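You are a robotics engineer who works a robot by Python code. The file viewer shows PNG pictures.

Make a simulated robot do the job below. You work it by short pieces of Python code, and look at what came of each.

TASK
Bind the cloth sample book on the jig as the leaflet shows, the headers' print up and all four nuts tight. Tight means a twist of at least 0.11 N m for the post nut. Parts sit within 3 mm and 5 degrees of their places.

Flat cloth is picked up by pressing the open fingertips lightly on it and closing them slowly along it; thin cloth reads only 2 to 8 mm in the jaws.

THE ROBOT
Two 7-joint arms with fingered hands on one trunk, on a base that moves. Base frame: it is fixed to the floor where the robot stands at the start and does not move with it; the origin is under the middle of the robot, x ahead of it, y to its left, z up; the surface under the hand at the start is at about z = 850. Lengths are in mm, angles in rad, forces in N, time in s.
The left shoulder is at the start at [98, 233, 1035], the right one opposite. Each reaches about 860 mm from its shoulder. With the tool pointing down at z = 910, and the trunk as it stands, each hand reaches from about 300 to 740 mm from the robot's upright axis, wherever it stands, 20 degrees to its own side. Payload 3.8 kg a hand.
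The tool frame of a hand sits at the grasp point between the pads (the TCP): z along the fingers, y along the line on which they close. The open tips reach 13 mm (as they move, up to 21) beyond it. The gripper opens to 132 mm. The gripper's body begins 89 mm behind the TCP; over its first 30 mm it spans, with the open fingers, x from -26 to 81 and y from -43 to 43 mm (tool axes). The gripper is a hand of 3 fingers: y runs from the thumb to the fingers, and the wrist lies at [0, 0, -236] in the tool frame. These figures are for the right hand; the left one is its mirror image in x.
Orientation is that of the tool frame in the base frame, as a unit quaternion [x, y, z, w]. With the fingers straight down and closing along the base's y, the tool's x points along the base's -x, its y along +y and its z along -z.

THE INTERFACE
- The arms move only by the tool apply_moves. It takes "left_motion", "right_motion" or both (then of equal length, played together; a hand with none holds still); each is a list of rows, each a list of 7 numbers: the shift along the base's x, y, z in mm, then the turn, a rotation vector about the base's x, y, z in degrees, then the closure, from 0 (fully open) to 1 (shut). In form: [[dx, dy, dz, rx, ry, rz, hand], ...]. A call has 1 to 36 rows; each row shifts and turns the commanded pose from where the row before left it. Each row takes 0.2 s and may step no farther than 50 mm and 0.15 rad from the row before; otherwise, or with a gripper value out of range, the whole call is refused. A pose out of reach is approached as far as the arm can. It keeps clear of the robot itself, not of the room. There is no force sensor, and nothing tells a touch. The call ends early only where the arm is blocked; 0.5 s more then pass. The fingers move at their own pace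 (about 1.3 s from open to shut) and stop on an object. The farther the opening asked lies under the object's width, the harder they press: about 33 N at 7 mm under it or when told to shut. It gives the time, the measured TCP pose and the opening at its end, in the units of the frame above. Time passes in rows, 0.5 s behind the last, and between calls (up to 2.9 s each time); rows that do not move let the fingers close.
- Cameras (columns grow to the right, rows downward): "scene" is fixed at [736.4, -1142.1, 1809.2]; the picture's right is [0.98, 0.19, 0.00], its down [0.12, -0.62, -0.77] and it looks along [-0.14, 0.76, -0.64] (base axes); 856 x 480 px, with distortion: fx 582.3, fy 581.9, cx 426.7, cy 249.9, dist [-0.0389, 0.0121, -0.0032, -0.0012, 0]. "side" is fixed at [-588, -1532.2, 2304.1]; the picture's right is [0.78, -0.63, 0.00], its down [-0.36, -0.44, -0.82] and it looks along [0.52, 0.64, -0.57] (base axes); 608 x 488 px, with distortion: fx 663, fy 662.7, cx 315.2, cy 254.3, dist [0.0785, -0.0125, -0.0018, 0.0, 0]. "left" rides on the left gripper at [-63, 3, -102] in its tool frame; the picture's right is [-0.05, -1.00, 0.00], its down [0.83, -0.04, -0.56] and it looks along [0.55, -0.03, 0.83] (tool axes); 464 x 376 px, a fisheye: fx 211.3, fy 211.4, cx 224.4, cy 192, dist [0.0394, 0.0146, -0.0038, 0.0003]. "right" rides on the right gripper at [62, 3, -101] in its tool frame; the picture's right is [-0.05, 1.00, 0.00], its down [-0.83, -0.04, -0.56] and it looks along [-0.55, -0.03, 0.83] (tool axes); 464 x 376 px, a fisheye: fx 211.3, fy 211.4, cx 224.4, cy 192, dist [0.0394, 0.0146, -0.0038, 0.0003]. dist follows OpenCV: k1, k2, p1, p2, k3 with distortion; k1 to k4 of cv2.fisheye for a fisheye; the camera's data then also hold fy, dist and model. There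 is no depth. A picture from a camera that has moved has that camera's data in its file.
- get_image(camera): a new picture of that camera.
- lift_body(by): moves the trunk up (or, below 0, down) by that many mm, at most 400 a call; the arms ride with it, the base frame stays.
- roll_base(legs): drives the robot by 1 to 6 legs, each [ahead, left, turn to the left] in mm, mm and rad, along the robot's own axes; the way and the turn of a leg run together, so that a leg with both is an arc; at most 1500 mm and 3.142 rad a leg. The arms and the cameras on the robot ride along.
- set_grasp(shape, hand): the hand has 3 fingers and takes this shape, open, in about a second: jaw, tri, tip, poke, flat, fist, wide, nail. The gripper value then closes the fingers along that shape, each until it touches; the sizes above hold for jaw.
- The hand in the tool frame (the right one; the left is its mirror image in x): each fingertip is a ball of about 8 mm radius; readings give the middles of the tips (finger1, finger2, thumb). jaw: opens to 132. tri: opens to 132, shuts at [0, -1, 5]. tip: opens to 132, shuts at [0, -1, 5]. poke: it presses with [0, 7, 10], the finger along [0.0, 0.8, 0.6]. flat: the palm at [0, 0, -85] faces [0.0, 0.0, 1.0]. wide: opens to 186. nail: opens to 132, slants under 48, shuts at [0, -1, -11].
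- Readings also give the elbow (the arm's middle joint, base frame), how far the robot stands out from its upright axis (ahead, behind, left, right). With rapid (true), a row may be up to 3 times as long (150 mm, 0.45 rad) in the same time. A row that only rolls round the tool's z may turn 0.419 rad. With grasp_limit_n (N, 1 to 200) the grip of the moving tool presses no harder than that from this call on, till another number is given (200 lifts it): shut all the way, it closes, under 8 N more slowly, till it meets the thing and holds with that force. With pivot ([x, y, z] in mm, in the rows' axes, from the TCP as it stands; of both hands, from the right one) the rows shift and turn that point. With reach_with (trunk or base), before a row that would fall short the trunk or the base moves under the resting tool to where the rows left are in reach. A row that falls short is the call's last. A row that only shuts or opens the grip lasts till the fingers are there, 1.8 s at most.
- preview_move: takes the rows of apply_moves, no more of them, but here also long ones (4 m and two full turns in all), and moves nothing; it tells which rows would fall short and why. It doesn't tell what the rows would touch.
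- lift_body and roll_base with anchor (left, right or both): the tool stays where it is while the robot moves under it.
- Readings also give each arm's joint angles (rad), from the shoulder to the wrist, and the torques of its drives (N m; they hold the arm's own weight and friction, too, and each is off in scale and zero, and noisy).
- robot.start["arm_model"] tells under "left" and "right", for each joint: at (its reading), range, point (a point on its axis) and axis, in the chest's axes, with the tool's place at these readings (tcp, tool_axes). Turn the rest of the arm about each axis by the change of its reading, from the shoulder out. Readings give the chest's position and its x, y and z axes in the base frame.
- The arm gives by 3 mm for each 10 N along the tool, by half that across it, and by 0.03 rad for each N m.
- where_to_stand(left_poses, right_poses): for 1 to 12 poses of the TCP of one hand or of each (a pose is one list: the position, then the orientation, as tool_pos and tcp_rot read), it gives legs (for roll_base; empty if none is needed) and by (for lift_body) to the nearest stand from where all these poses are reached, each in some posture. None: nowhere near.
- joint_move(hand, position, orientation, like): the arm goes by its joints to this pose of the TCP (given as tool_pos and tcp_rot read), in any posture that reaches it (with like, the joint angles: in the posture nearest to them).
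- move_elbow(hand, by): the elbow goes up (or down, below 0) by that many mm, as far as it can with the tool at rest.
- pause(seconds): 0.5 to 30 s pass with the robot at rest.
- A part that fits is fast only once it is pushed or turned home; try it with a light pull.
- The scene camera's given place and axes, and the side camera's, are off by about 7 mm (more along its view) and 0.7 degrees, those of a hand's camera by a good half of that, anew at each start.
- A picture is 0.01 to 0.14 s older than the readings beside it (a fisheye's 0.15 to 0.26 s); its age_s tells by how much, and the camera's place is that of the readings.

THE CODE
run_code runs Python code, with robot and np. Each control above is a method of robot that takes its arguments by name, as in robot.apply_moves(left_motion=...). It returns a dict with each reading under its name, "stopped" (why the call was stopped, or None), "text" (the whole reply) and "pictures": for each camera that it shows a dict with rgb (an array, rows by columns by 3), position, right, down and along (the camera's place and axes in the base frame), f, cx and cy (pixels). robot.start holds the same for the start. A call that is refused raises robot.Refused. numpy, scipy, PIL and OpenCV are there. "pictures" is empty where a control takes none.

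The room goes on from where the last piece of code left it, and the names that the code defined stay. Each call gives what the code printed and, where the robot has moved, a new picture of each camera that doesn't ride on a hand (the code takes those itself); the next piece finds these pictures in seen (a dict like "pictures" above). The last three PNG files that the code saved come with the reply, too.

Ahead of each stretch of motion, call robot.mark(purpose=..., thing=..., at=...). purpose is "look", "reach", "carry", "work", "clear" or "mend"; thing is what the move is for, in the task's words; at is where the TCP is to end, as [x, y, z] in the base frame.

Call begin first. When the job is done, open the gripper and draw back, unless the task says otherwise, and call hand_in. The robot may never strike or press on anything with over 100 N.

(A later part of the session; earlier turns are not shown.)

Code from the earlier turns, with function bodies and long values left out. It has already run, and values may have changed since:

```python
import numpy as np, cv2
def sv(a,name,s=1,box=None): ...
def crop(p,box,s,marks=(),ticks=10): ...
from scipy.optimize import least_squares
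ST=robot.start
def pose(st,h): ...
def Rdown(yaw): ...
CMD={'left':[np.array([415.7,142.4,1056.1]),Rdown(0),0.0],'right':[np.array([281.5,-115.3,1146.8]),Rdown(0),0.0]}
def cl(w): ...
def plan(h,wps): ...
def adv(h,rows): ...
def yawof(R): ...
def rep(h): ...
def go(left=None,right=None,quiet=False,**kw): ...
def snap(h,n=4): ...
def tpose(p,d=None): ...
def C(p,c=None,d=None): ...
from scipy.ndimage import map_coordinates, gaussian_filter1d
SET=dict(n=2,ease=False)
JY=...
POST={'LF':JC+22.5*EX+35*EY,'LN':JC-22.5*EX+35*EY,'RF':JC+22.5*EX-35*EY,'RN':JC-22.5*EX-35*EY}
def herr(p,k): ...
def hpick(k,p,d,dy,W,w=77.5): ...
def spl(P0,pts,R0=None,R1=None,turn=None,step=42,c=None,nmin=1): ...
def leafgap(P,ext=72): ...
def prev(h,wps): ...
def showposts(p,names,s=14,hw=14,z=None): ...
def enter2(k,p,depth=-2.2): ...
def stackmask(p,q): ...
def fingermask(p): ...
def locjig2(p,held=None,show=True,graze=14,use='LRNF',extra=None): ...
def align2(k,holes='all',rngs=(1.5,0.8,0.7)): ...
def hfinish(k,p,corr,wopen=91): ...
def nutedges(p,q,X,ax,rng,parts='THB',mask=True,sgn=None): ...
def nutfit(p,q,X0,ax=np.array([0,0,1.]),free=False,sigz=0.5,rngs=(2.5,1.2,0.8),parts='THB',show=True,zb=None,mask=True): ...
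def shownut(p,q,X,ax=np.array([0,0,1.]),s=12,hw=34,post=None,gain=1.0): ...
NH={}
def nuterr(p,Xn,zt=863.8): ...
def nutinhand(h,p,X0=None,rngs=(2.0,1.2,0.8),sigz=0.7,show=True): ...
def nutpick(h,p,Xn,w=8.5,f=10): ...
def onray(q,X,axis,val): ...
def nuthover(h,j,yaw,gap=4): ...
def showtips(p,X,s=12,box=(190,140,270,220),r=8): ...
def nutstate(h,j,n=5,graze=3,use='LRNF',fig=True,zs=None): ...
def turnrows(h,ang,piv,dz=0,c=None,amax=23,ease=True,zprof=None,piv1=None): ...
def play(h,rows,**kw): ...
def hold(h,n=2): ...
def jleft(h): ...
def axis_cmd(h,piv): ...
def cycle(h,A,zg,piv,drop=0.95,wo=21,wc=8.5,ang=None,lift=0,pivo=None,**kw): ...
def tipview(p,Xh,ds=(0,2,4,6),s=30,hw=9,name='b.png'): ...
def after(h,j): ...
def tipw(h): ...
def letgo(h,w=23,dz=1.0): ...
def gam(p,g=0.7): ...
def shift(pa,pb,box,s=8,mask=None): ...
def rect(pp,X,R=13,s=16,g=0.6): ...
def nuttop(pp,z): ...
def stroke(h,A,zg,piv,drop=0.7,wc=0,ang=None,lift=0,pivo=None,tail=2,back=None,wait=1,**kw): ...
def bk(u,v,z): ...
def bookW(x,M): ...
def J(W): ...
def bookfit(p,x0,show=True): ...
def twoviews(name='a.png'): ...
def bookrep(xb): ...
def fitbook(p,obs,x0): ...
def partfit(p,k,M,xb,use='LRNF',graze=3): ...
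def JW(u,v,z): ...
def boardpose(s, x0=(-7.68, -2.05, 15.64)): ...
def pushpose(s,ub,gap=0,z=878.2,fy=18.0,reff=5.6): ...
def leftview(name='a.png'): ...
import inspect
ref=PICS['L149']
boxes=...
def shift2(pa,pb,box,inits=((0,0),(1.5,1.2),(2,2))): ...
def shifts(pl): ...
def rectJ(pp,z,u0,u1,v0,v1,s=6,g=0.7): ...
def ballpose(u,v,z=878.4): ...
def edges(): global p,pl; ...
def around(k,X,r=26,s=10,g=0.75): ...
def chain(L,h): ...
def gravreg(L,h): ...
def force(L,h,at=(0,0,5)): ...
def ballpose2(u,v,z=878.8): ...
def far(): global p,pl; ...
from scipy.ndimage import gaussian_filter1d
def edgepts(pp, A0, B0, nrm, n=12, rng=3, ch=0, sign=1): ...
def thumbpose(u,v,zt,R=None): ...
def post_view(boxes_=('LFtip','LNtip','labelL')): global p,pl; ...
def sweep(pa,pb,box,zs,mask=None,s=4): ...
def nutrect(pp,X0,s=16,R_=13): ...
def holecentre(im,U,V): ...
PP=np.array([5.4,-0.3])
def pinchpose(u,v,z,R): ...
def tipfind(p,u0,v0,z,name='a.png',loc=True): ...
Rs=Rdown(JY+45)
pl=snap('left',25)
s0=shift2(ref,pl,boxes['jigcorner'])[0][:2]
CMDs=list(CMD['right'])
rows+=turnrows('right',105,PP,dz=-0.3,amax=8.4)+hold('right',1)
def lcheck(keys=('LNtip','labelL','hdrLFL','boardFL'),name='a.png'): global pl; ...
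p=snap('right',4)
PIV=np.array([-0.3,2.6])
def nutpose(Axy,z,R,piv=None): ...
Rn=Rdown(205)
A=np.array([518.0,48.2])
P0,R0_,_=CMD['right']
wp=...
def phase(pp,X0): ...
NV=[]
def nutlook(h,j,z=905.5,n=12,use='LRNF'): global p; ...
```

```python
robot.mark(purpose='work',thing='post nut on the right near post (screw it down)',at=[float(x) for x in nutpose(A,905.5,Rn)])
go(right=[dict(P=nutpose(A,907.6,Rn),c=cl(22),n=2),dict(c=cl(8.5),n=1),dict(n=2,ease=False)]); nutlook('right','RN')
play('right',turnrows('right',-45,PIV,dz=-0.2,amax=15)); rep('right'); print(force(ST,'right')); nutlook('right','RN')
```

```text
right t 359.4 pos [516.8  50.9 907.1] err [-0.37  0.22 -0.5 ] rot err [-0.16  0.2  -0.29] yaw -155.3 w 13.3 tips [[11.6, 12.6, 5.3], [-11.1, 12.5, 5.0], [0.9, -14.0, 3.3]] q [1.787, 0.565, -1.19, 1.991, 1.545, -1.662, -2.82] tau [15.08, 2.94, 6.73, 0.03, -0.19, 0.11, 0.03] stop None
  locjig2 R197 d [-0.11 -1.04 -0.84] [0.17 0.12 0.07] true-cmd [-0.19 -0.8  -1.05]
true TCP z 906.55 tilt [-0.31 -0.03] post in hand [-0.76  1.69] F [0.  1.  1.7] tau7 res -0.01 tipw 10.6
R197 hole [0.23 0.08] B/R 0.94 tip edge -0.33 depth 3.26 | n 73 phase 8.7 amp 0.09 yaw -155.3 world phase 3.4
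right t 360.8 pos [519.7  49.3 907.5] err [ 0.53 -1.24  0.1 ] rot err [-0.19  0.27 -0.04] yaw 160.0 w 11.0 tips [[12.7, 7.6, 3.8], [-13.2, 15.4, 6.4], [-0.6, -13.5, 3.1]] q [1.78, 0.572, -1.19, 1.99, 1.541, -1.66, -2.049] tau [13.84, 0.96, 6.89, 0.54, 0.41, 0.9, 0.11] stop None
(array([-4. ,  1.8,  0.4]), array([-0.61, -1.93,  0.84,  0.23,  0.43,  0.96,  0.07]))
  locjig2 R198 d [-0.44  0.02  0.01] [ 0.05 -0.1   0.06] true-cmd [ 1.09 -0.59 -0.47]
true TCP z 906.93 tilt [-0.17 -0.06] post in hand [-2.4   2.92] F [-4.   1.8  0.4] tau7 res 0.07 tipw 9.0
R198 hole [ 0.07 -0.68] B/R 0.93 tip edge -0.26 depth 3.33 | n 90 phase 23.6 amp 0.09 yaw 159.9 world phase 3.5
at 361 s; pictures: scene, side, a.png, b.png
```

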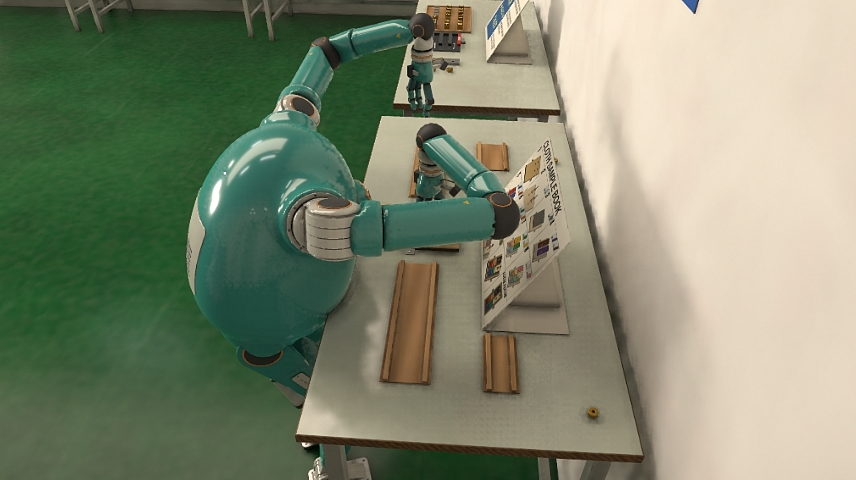

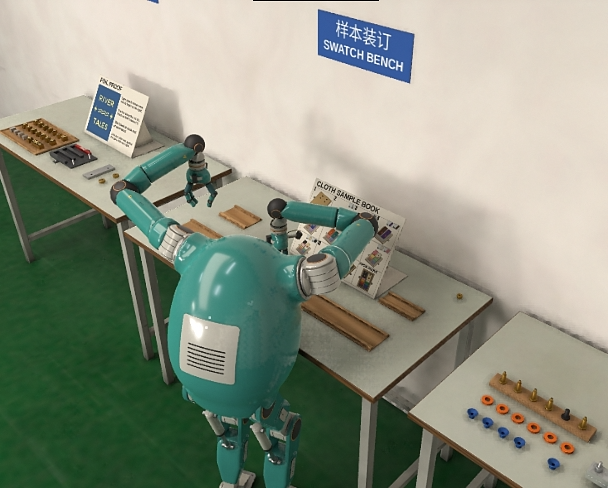

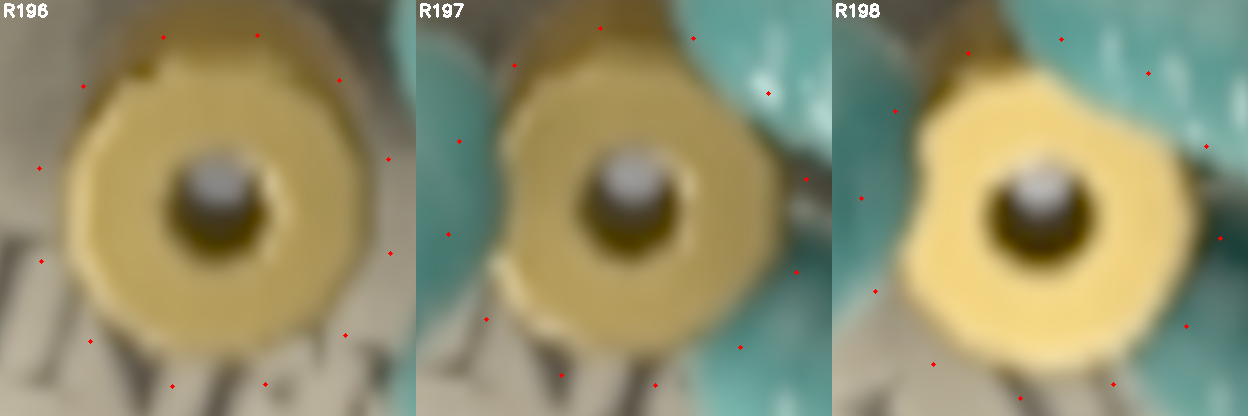

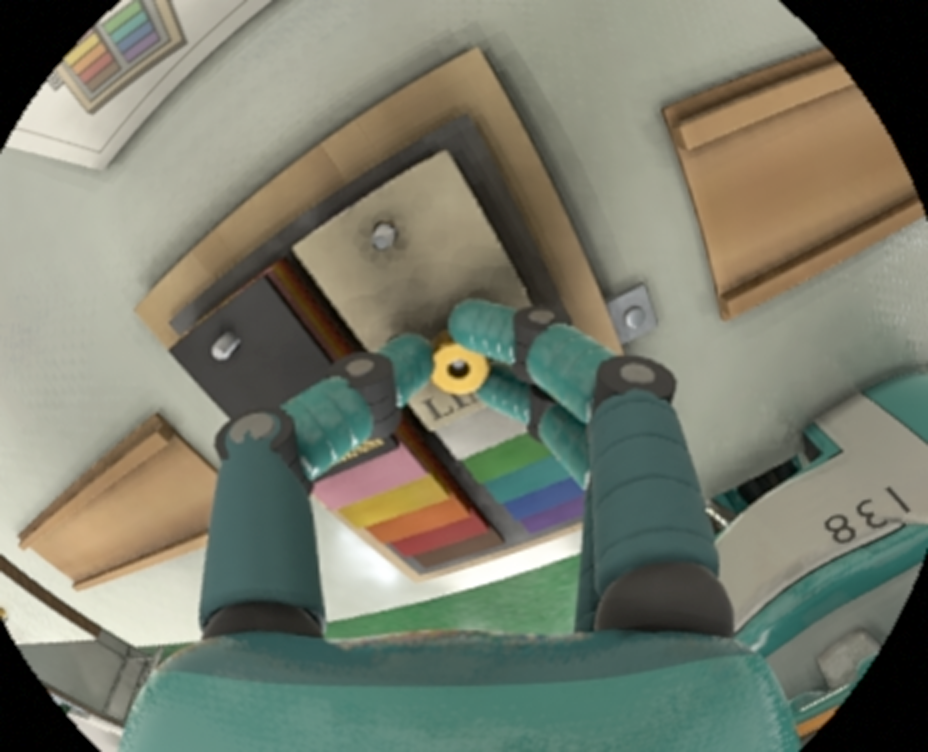

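```python
letgo('right',w=25,dz=0.0)
PV2=np.array([-6.0,-0.5]); Rn=CMD['right'][1]
go(right=[dict(P=nutpose(A,906.6,Rn,PV2),n=2),SET]); nutlook('right','RN')
```

```text
opened: t 362.3 tips w 25.5 [[12.2, 20.5, 4.9], [-11.7, 21.2, 5.5], [0.4, -20.6, 3.7]]
right t 363.2 pos [522.4  45.3 906.9] err [-1.07 -0.38  0.3 ] rot err [-0.11  0.72 -0.04] yaw 160.0 w 24.5 tips [[12.2, 20.5, 4.9], [-11.7, 21.2, 5.5], [0.4, -20.6, 3.7]] q [1.773, 0.59, -1.185, 2.002, 1.548, -1.656, -2.058] tau [14.27, 2.43, 5.98, -0.03, 0.0, -0.1, 0.04] stop None
  locjig2 R199 d [-0.16  0.32 -0.01] [ 0.01 -0.04 -0.01] true-cmd [-0.96 -0.15  0.48]
true TCP z 907.08 tilt [-0.65 -0.16] post in hand [-6.03 -0.46] F [ 0.1 -0.1 -0.2] tau7 res -0.0 tipw 25.5
R199 hole [ 0.05 -0.8 ] B/R 0.85 tip edge 0.18 depth 3.78 | n 89 phase 27.8 amp 0.16 yaw 159.9 world phase 7.7
at 363 s; pictures: scene, side, a.png, b.png
```

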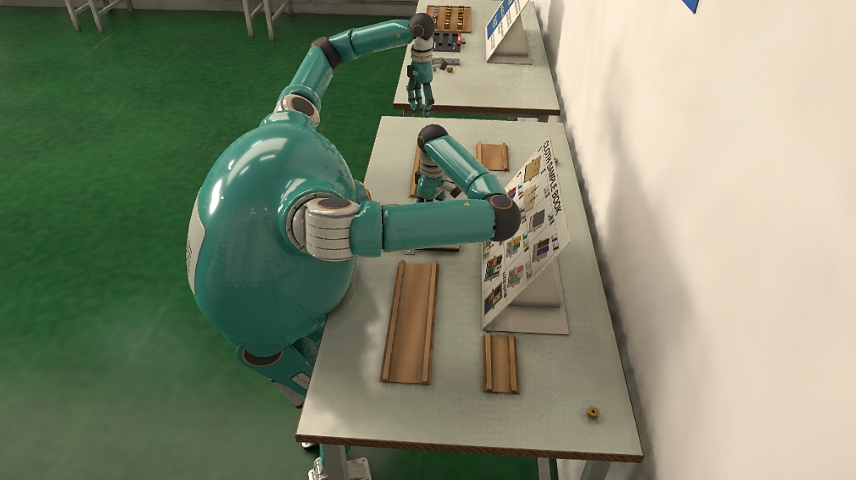

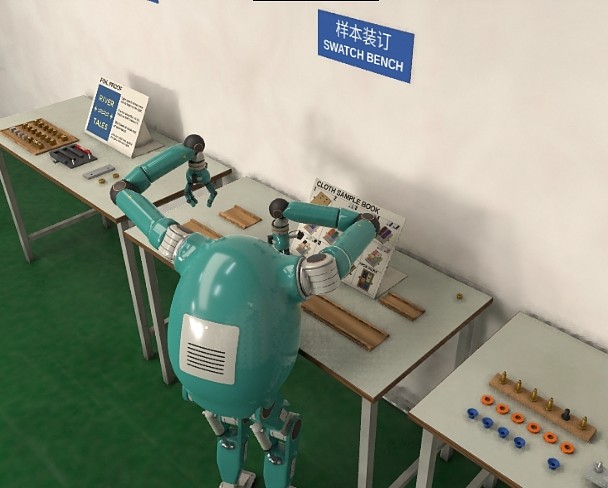

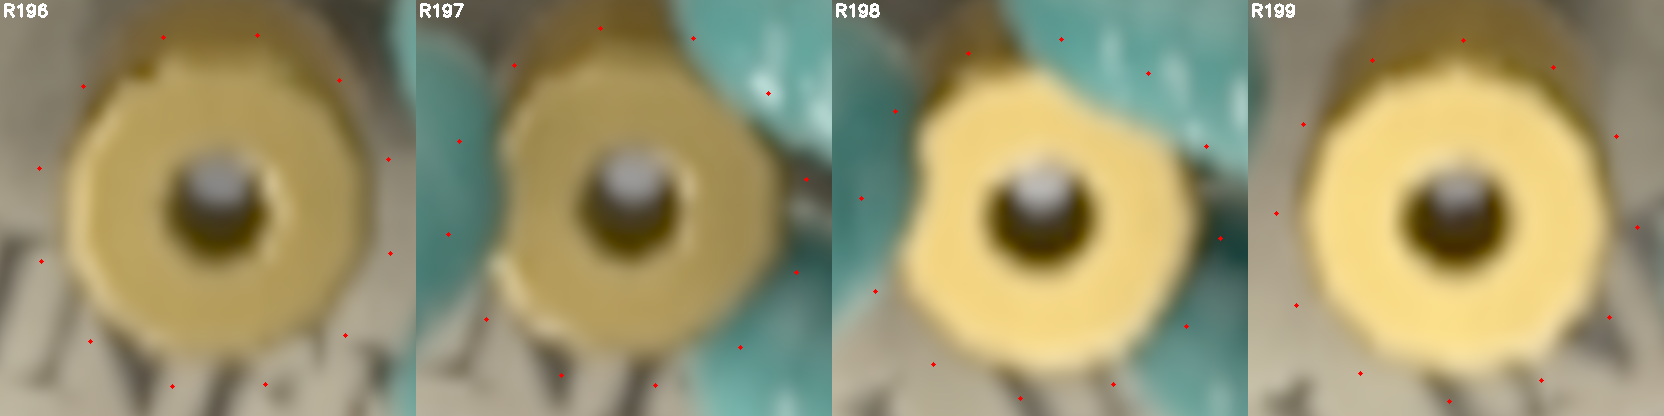

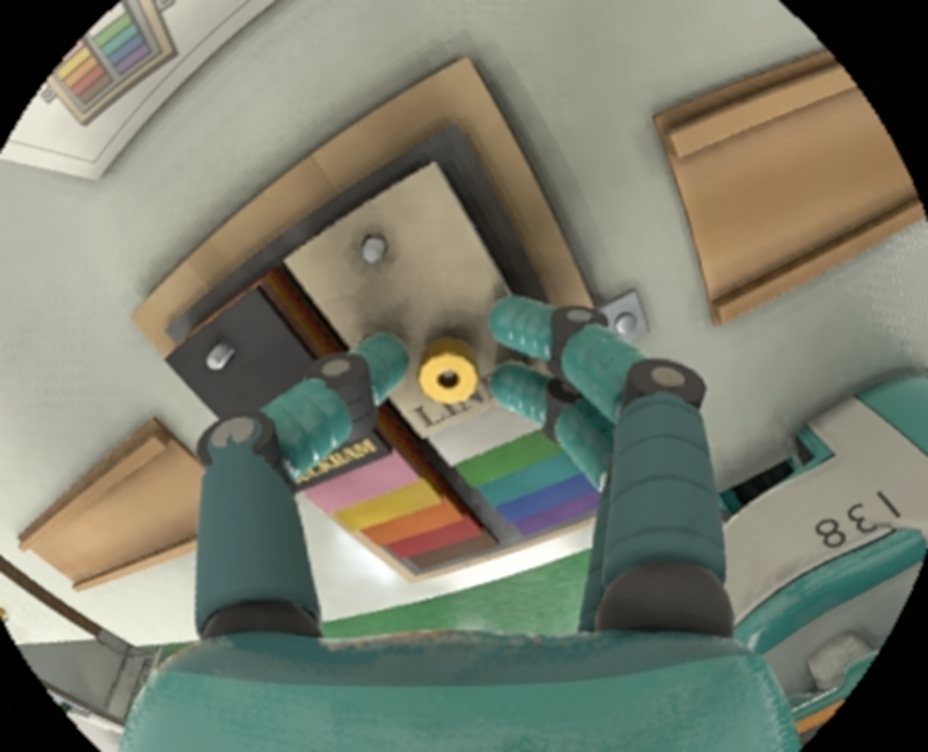

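```python
go(right=[dict(P=nutpose(A,906.2,Rn,PV2+[0.4,0]),n=1),dict(c=cl(6),n=1),dict(n=2,ease=False)],grasp_limit_n=18); nutlook('right','RN')
```

```text
right t 364.7 pos [522.2  47.2 905.3] err [-0.89  1.39 -0.9 ] rot err [-0.15  0.49  0.08] yaw 160.1 w 11.0 tips [[12.0, 1.0, 0.1], [-11.8, 14.0, 4.9], [0.2, -11.4, 2.5]] q [1.772, 0.588, -1.187, 1.997, 1.545, -1.655, -2.061] tau [13.93, 2.4, 5.72, 0.9, 0.67, -0.36, 0.08] stop None
  locjig2 R200 d [ 0.54 -0.07  0.44] [ 0.07  0.02 -0.  ] true-cmd [-0.13  1.11 -0.54]
true TCP z 905.66 tilt [-0.62 -0.1 ] post in hand [-5.98  1.  ] F [-1.3 -2.8  0.6] tau7 res 0.04 tipw 2.9
R200 hole [ 0.22 -0.38] B/R 0.92 tip edge -0.19 depth 3.19 | n 62 phase 29.4 amp 0.08 yaw 160.0 world phase 9.4
at 365 s; pictures: scene, side, a.png, b.png
```

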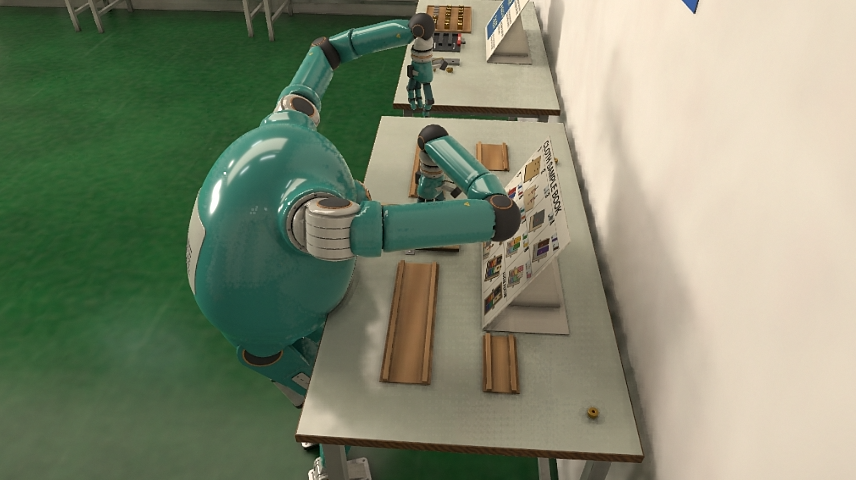

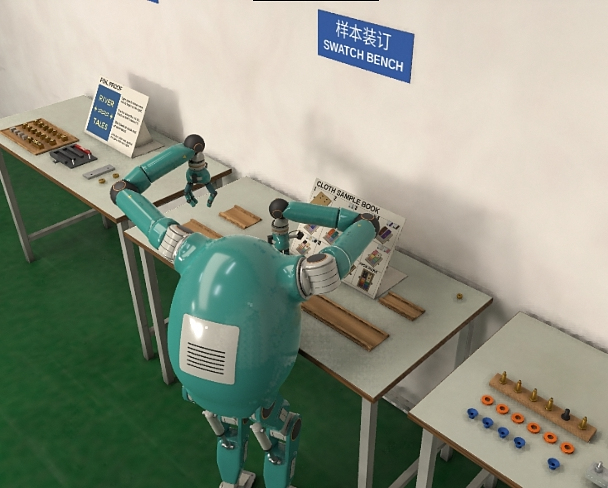

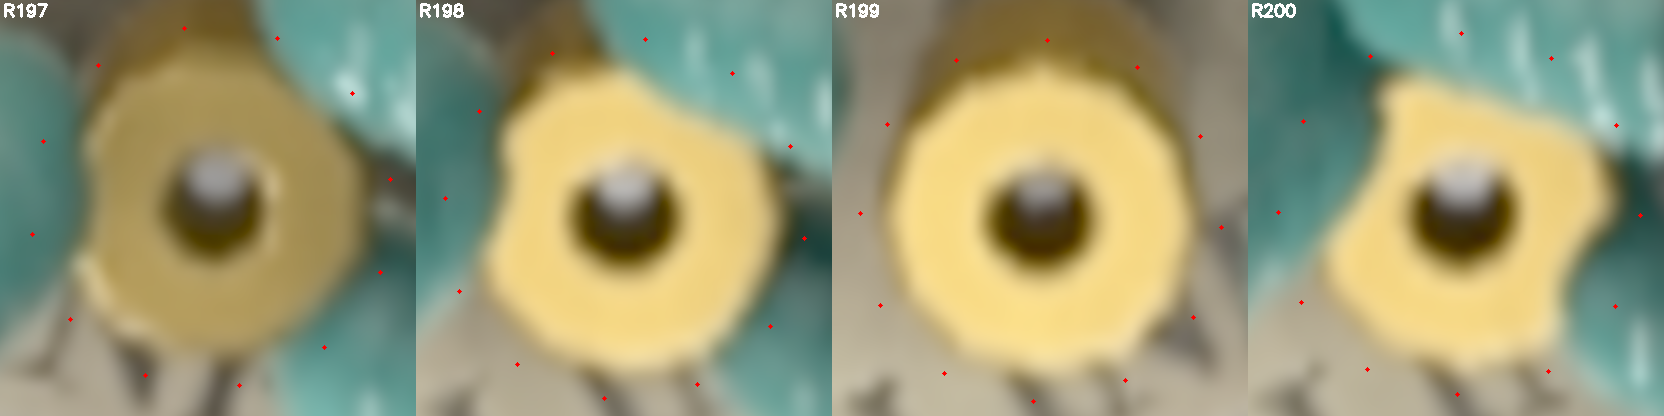

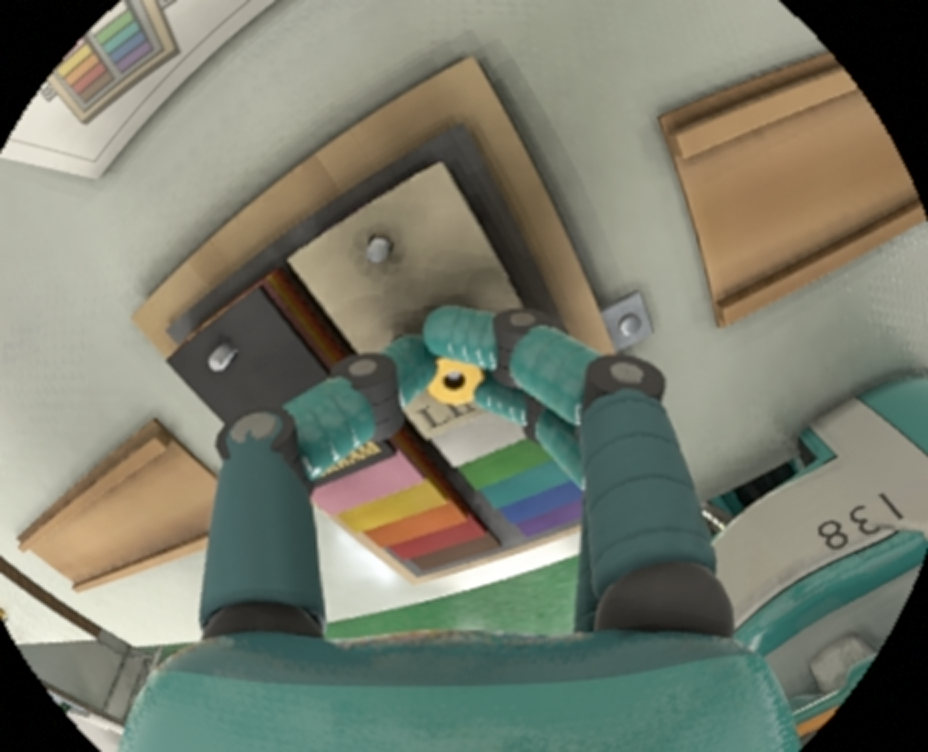

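```python
PV2=np.array([-5.8,0.2])
play('right',turnrows('right',-45,PV2,dz=-0.1,amax=15)); rep('right'); print(force(ST,'right')); nutlook('right','RN')
```

```text
right t 366.0 pos [521.   43.3 905.2] err [ 0.79  0.86 -0.9 ] rot err [0.47 0.11 0.  ] yaw 115.0 w 10.4 tips [[11.6, 0.1, -1.6], [-11.8, 14.0, 4.9], [0.2, -11.4, 2.5]] q [1.758, 0.588, -1.173, 2.026, 1.527, -1.67, -1.255] tau [13.82, 1.03, 5.57, 1.22, 1.15, 0.23, 0.13] stop None
(array([-4.3, -2.4,  0. ]), array([-0.4 , -1.76, -0.38,  0.89,  1.16,  0.28,  0.09]))
  locjig2 R201 d [-0.34  0.3   0.5 ] [0.01 0.03 0.23] true-cmd [ 0.38  0.91 -0.29]
true TCP z 905.81 tilt [-0.15  0.43] post in hand [-5.76  1.25] F [-4.3 -2.4  0. ] tau7 res 0.09 tipw 2.4
R201 hole [ 0.27 -0.5 ] B/R 0.92 tip edge -0.31 depth 3.02 | n 73 phase 8.6 amp 0.03 yaw 115.2 world phase 3.8
at 366 s; pictures: scene, side, a.png, b.png
```

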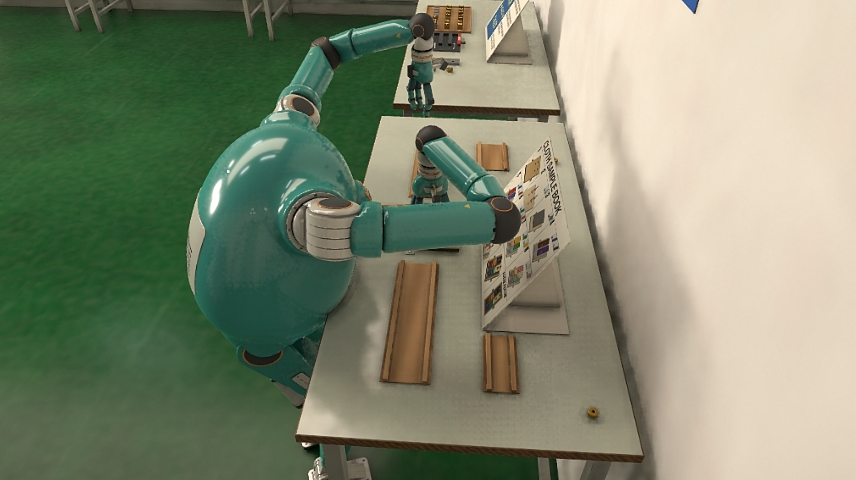

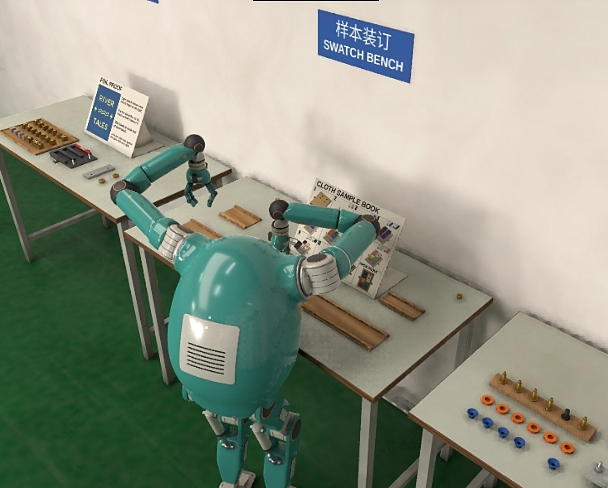

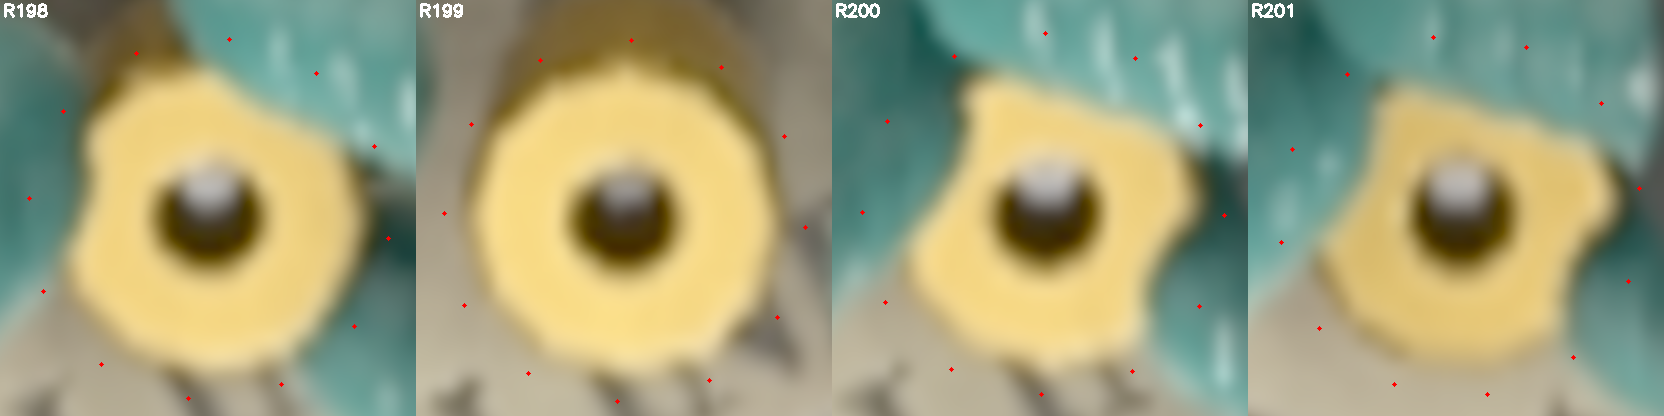

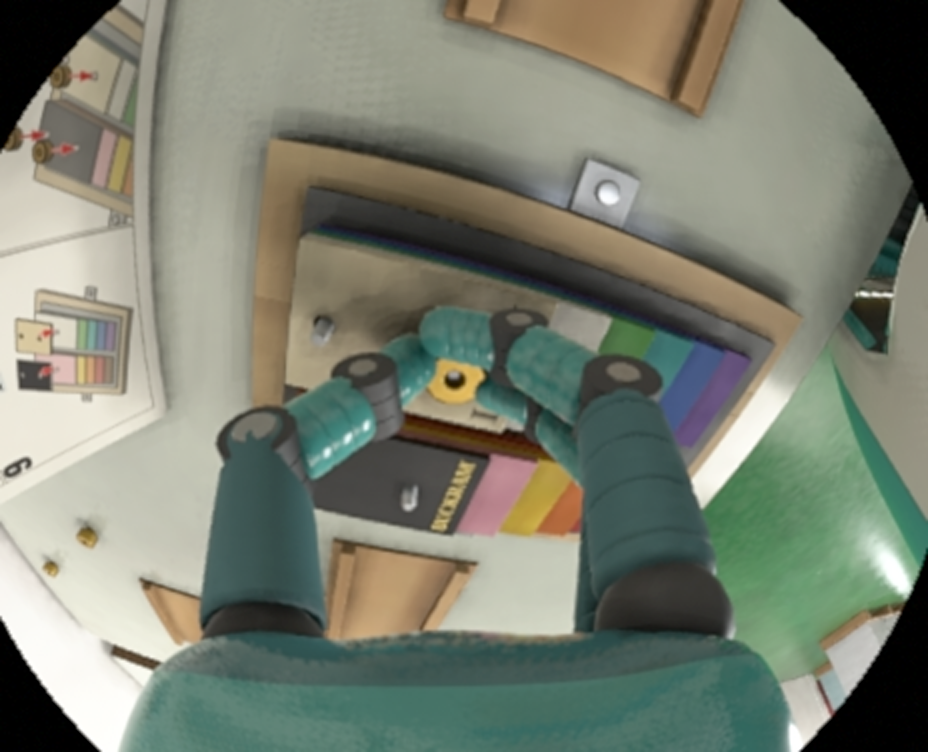

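```python
def twist(h,piv):
    F,r=force(ST,h); P,R=pose(ST,h); Ft=R.T@F; s=1 if h=='right' else 1
    pts,axs,fr,tcp=chain(ST,h); sg=np.sign(axs[6]@R[:,2])
    t=sg*r[6]-(piv[0]*Ft[1]-piv[1]*Ft[0])/1000
    print('  F tool',Ft.round(1),'twist(cw+) %.3f'%t); return Ft,t
PV3=np.array([-5.8,1.6])
play('right',turnrows('right',-105,PV2,dz=-0.3,amax=18,piv1=PV3)); rep('right'); twist('right',PV3); nutlook('right','RN')
```

```text
right t 367.9 pos [509.6  45.  906.9] err [-2.54 -0.03  1.1 ] rot err [ 0.05 -0.57 -0.36] yaw 9.6 w 6.0 tips [[12.1, 4.0, 2.0], [-12.1, 13.2, 4.4], [-0.4, -9.9, 2.8]] q [1.749, 0.545, -1.154, 2.028, 1.51, -1.709, 0.62] tau [13.69, 4.29, 5.57, 0.05, -0.41, -0.58, 0.13] stop None
  F tool [-2.6 -0.8  0. ] twist(cw+) 0.081
  locjig2 R202 d [-0.23  0.06 -0.26] [-0.    0.02  0.39] true-cmd [-2.86  0.48  0.25]
true TCP z 906.05 tilt [0.55 0.1 ] post in hand [-8.04  1.14] F [ 2.7 -0.4  0. ] tau7 res 0.09 tipw 2.5
R202 hole [-0.69  0.13] B/R 0.53 tip edge -0.51 depth 2.64 | n 44 phase 1.6 amp 0.07 yaw 10.0 world phase 11.6
at 368 s; pictures: scene, side, a.png, b.png
```

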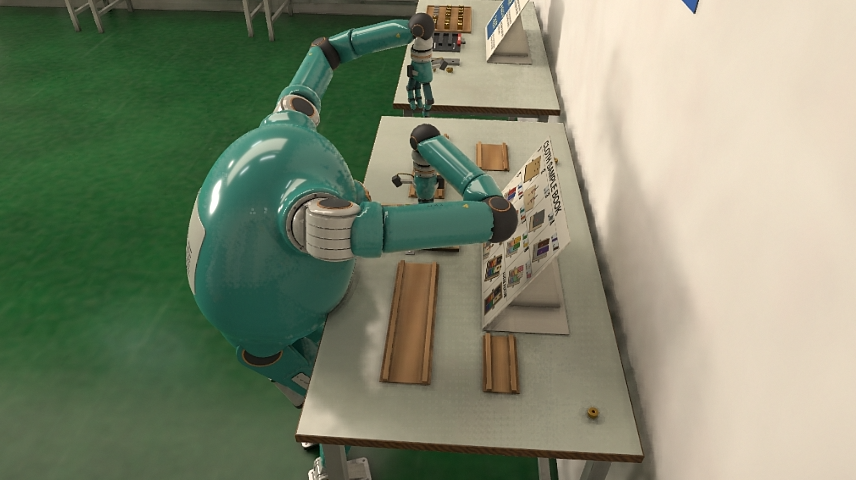

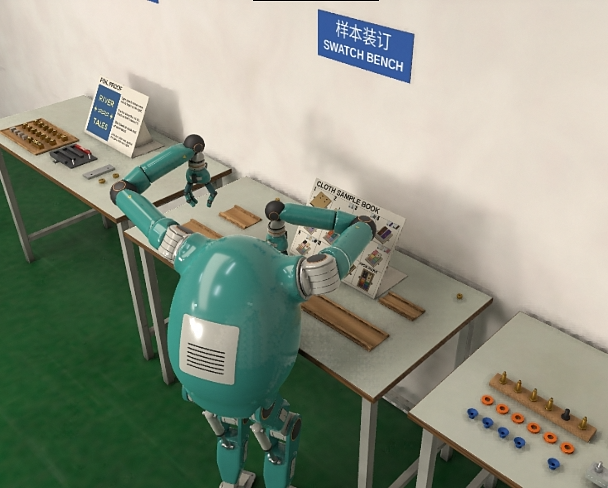

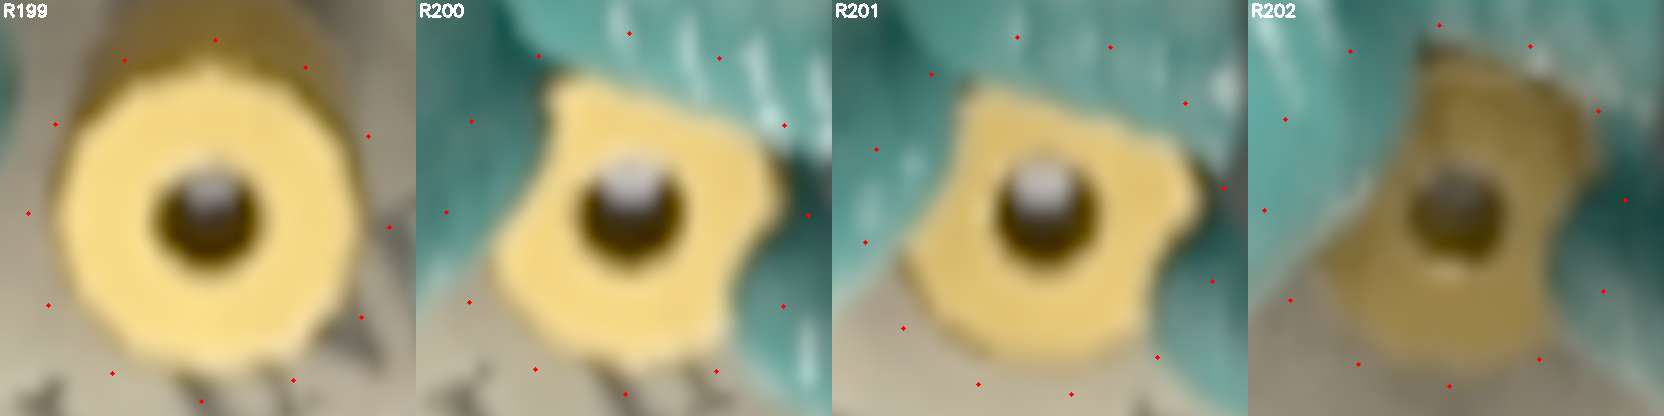

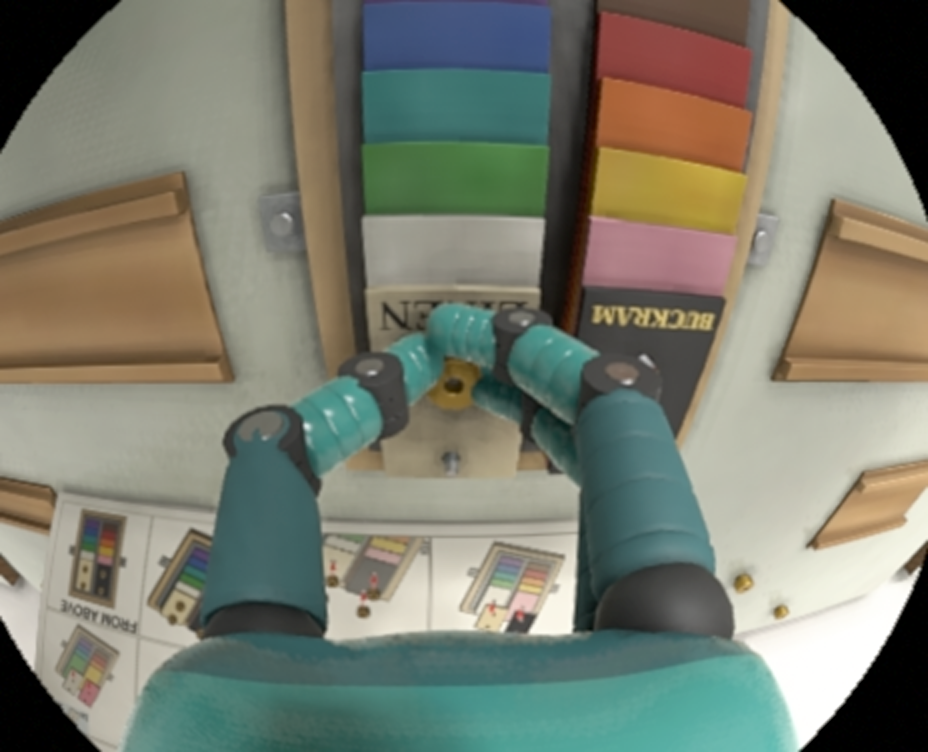

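```python
PV4=np.array([-4.6,1.4])
play('right',turnrows('right',-120,PV3,dz=-0.3,amax=20,piv1=PV4)); rep('right'); twist('right',PV4); nutlook('right','RN')
```

```text
refused: row 2 steps farther than a row can; nothing moved
right t 367.9 pos [509.6  45.  906.9] err [-2.54 -0.03  1.1 ] rot err [ 0.05 -0.57 -0.36] yaw 9.6 w 6.0 tips [[12.1, 4.0, 2.0], [-12.1, 13.2, 4.4], [-0.4, -9.9, 2.8]] q [1.749, 0.545, -1.154, 2.028, 1.51, -1.709, 0.62] tau [13.69, 4.29, 5.57, 0.05, -0.41, -0.58, 0.13] stop None
  F tool [-2.6 -0.8  0. ] twist(cw+) 0.082
  locjig2 R203 d [-0.17  0.06 -0.26] [-0.    0.02  0.39] true-cmd [-2.81  0.49  0.25]
true TCP z 906.05 tilt [0.55 0.1 ] post in hand [-7.99  1.14] F [ 2.7 -0.4  0. ] tau7 res 0.09 tipw 2.5
R203 hole [-0.71  0.11] B/R 0.54 tip edge -0.61 depth 2.49 | n 48 phase 26.3 amp 0.28 yaw 10.0 world phase 6.3
at 368 s; pictures: scene, side, a.png, b.png
```

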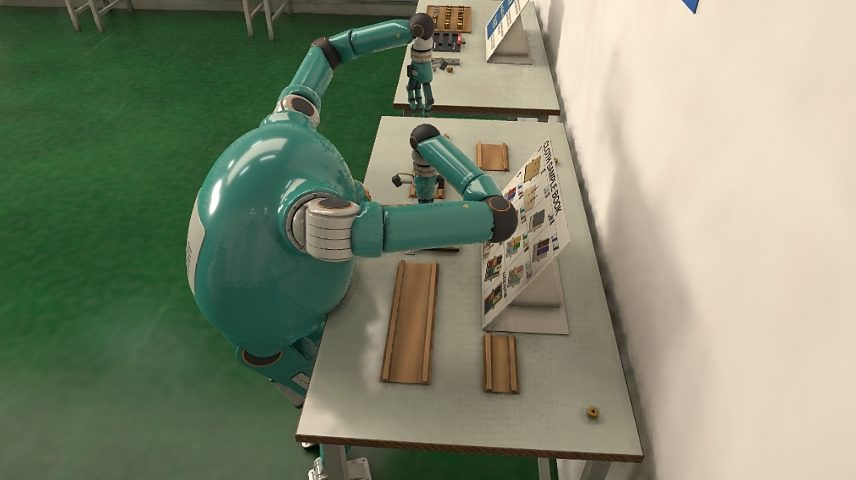

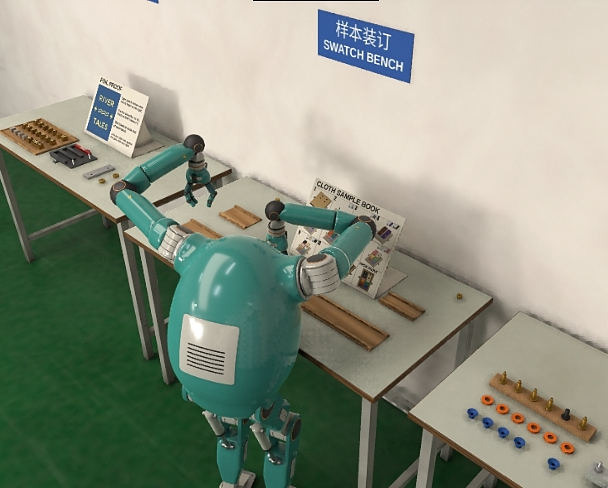

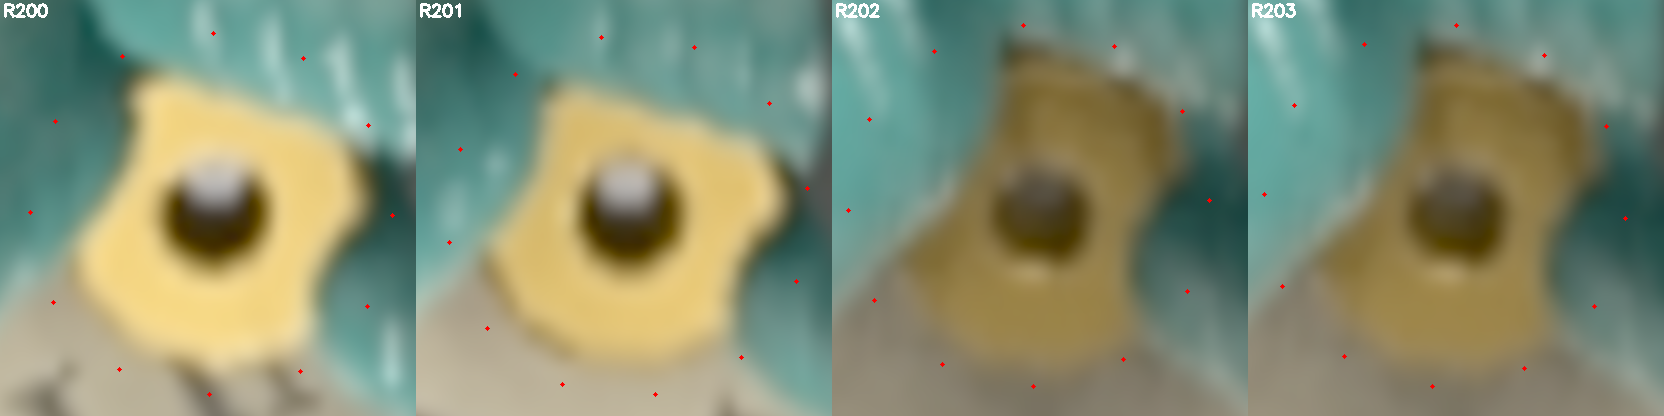

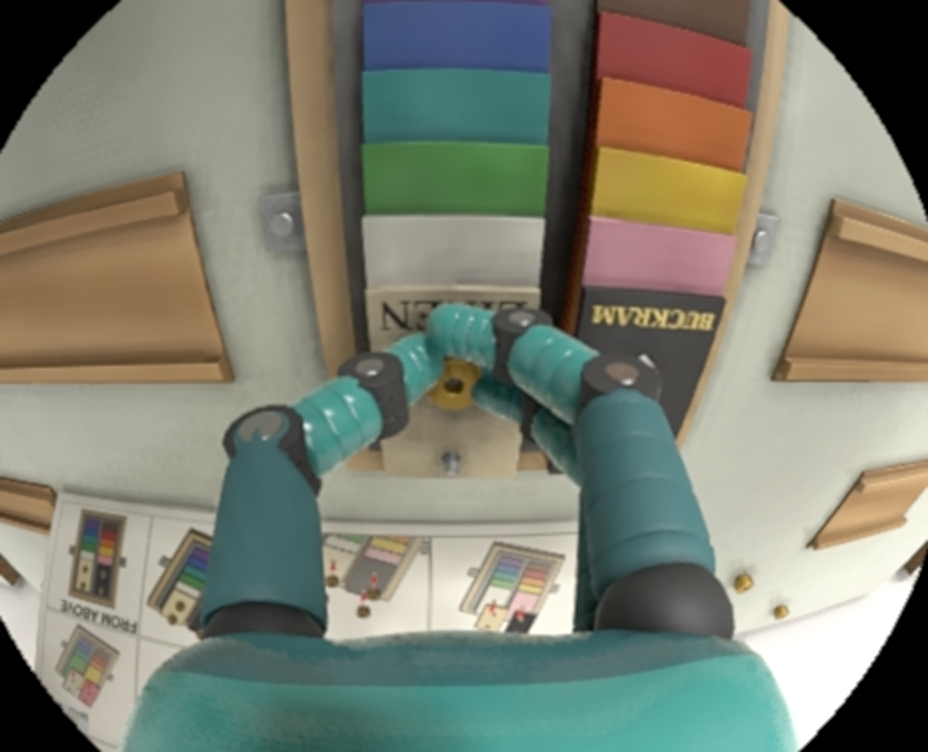

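```python
play('right',turnrows('right',-120,PV3,dz=-0.3,amax=16,piv1=PV4)); rep('right'); twist('right',PV4); nutlook('right','RN')
```

```text
right t 370.2 pos [517.8  52.5 905.9] err [-0.03  0.09  0.4 ] rot err [-0.67 -0.05 -0.36] yaw -110.4 w 6.1 tips [[12.0, 10.7, 3.9], [-11.9, 12.9, 5.5], [-0.7, -11.7, 4.3]] q [1.761, 0.543, -1.171, 1.974, 1.525, -1.695, 2.672] tau [14.03, 2.73, 6.14, 0.77, 0.09, 0.11, 0.04] stop None
  F tool [-0.1 -0.8 -0.3] twist(cw+) -0.004
  locjig2 R204 d [-0.69  0.7   0.44] [-0.21 -0.07  0.32] true-cmd [-0.64  0.62  0.94]
true TCP z 906.44 tilt [ 0.12 -0.85] post in hand [-4.76  1.53] F [-0.8  0.2  0.3] tau7 res -0.0 tipw 7.5
R204 hole [-0.72  0.29] B/R 0.72 tip edge -0.17 depth 3.27 | n 42 phase 20.9 amp 0.10 yaw -110.1 world phase 0.8
at 370 s; pictures: scene, side, a.png, b.png
```

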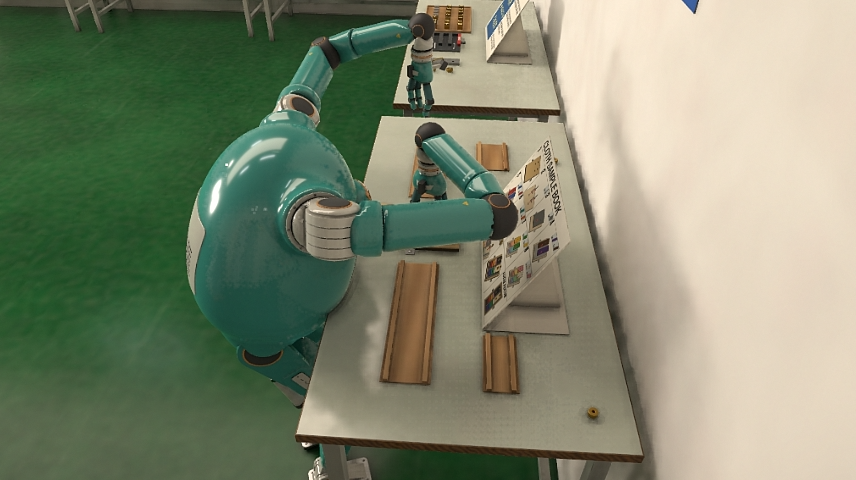

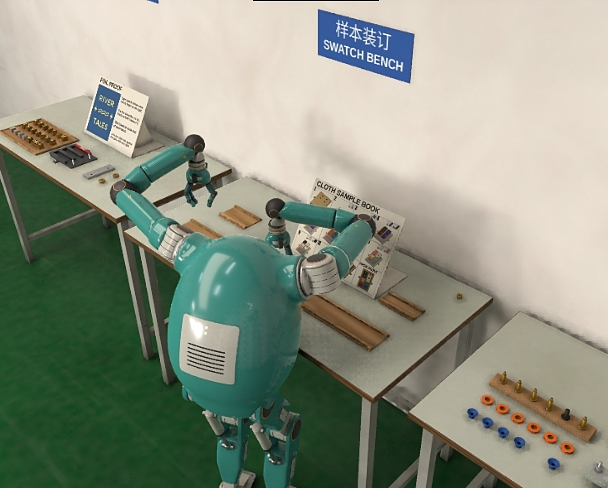

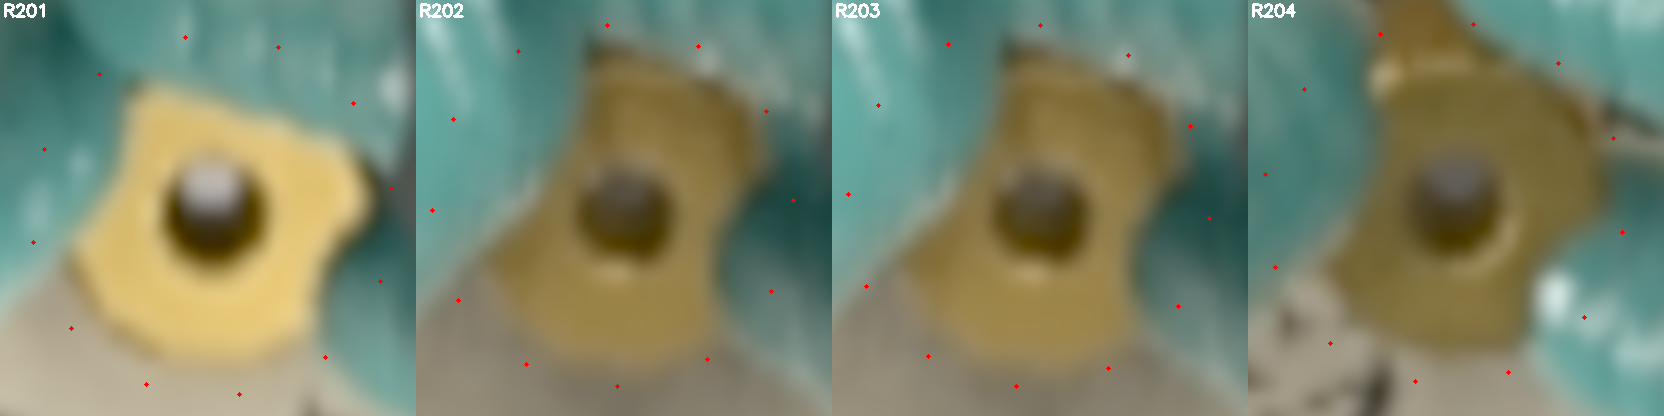

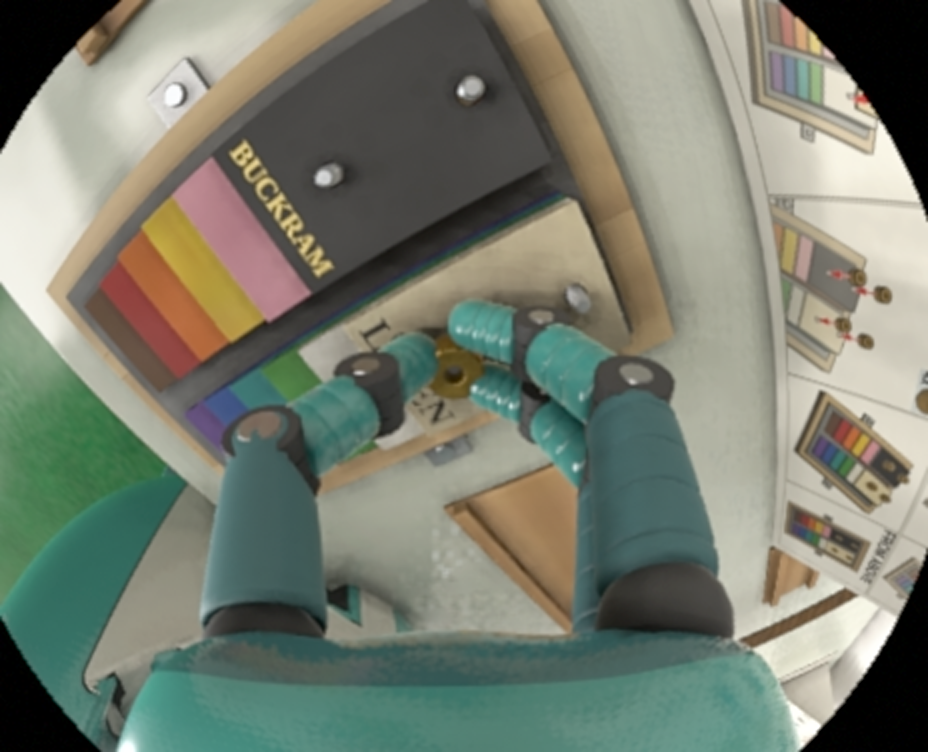

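```python
letgo('right',w=25,dz=0.5); rep('right'); nutlook('right','RN'); lcheck(name='c.png')
```

```text
opened: t 371.5 tips w 25.8 [[11.7, 19.3, 5.5], [-12.1, 20.1, 5.1], [-0.1, -22.1, 3.5]]
right t 371.5 pos [517.4  52.6 905.8] err [-0.43  0.19 -0.2 ] rot err [-0.57  0.02 -0.2 ] yaw -110.2 w 24.9 tips [[11.7, 19.3, 5.5], [-12.1, 20.1, 5.1], [-0.1, -22.1, 3.5]] q [1.761, 0.543, -1.171, 1.974, 1.525, -1.693, 2.67] tau [14.11, 3.1, 6.09, 0.46, -0.02, -0.08, 0.03] stop None
  locjig2 R205 d [-0.75  0.61  0.52] [-0.18 -0.11 -0.01] true-cmd [-1.03  0.67  0.4 ]
true TCP z 906.40 tilt [ 0.12 -0.76] post in hand [-4.67  1.93] F [ 0.1 -0.1  0.4] tau7 res -0.01 tipw 25.8
R205 hole [-0.25  0.08] B/R 0.71 tip edge -0.01 depth 3.52 | n 69 phase 25.4 amp 0.08 yaw -110.2 world phase 5.1
LNtip [ 0.01 -0.01]
labelL [ 0.   -0.22]
hdrLFL [-0.25  0.1 ]
boardFL [ 0.36 -0.15]
at 372 s; pictures: scene, side, a.png, b.png, c.png
```

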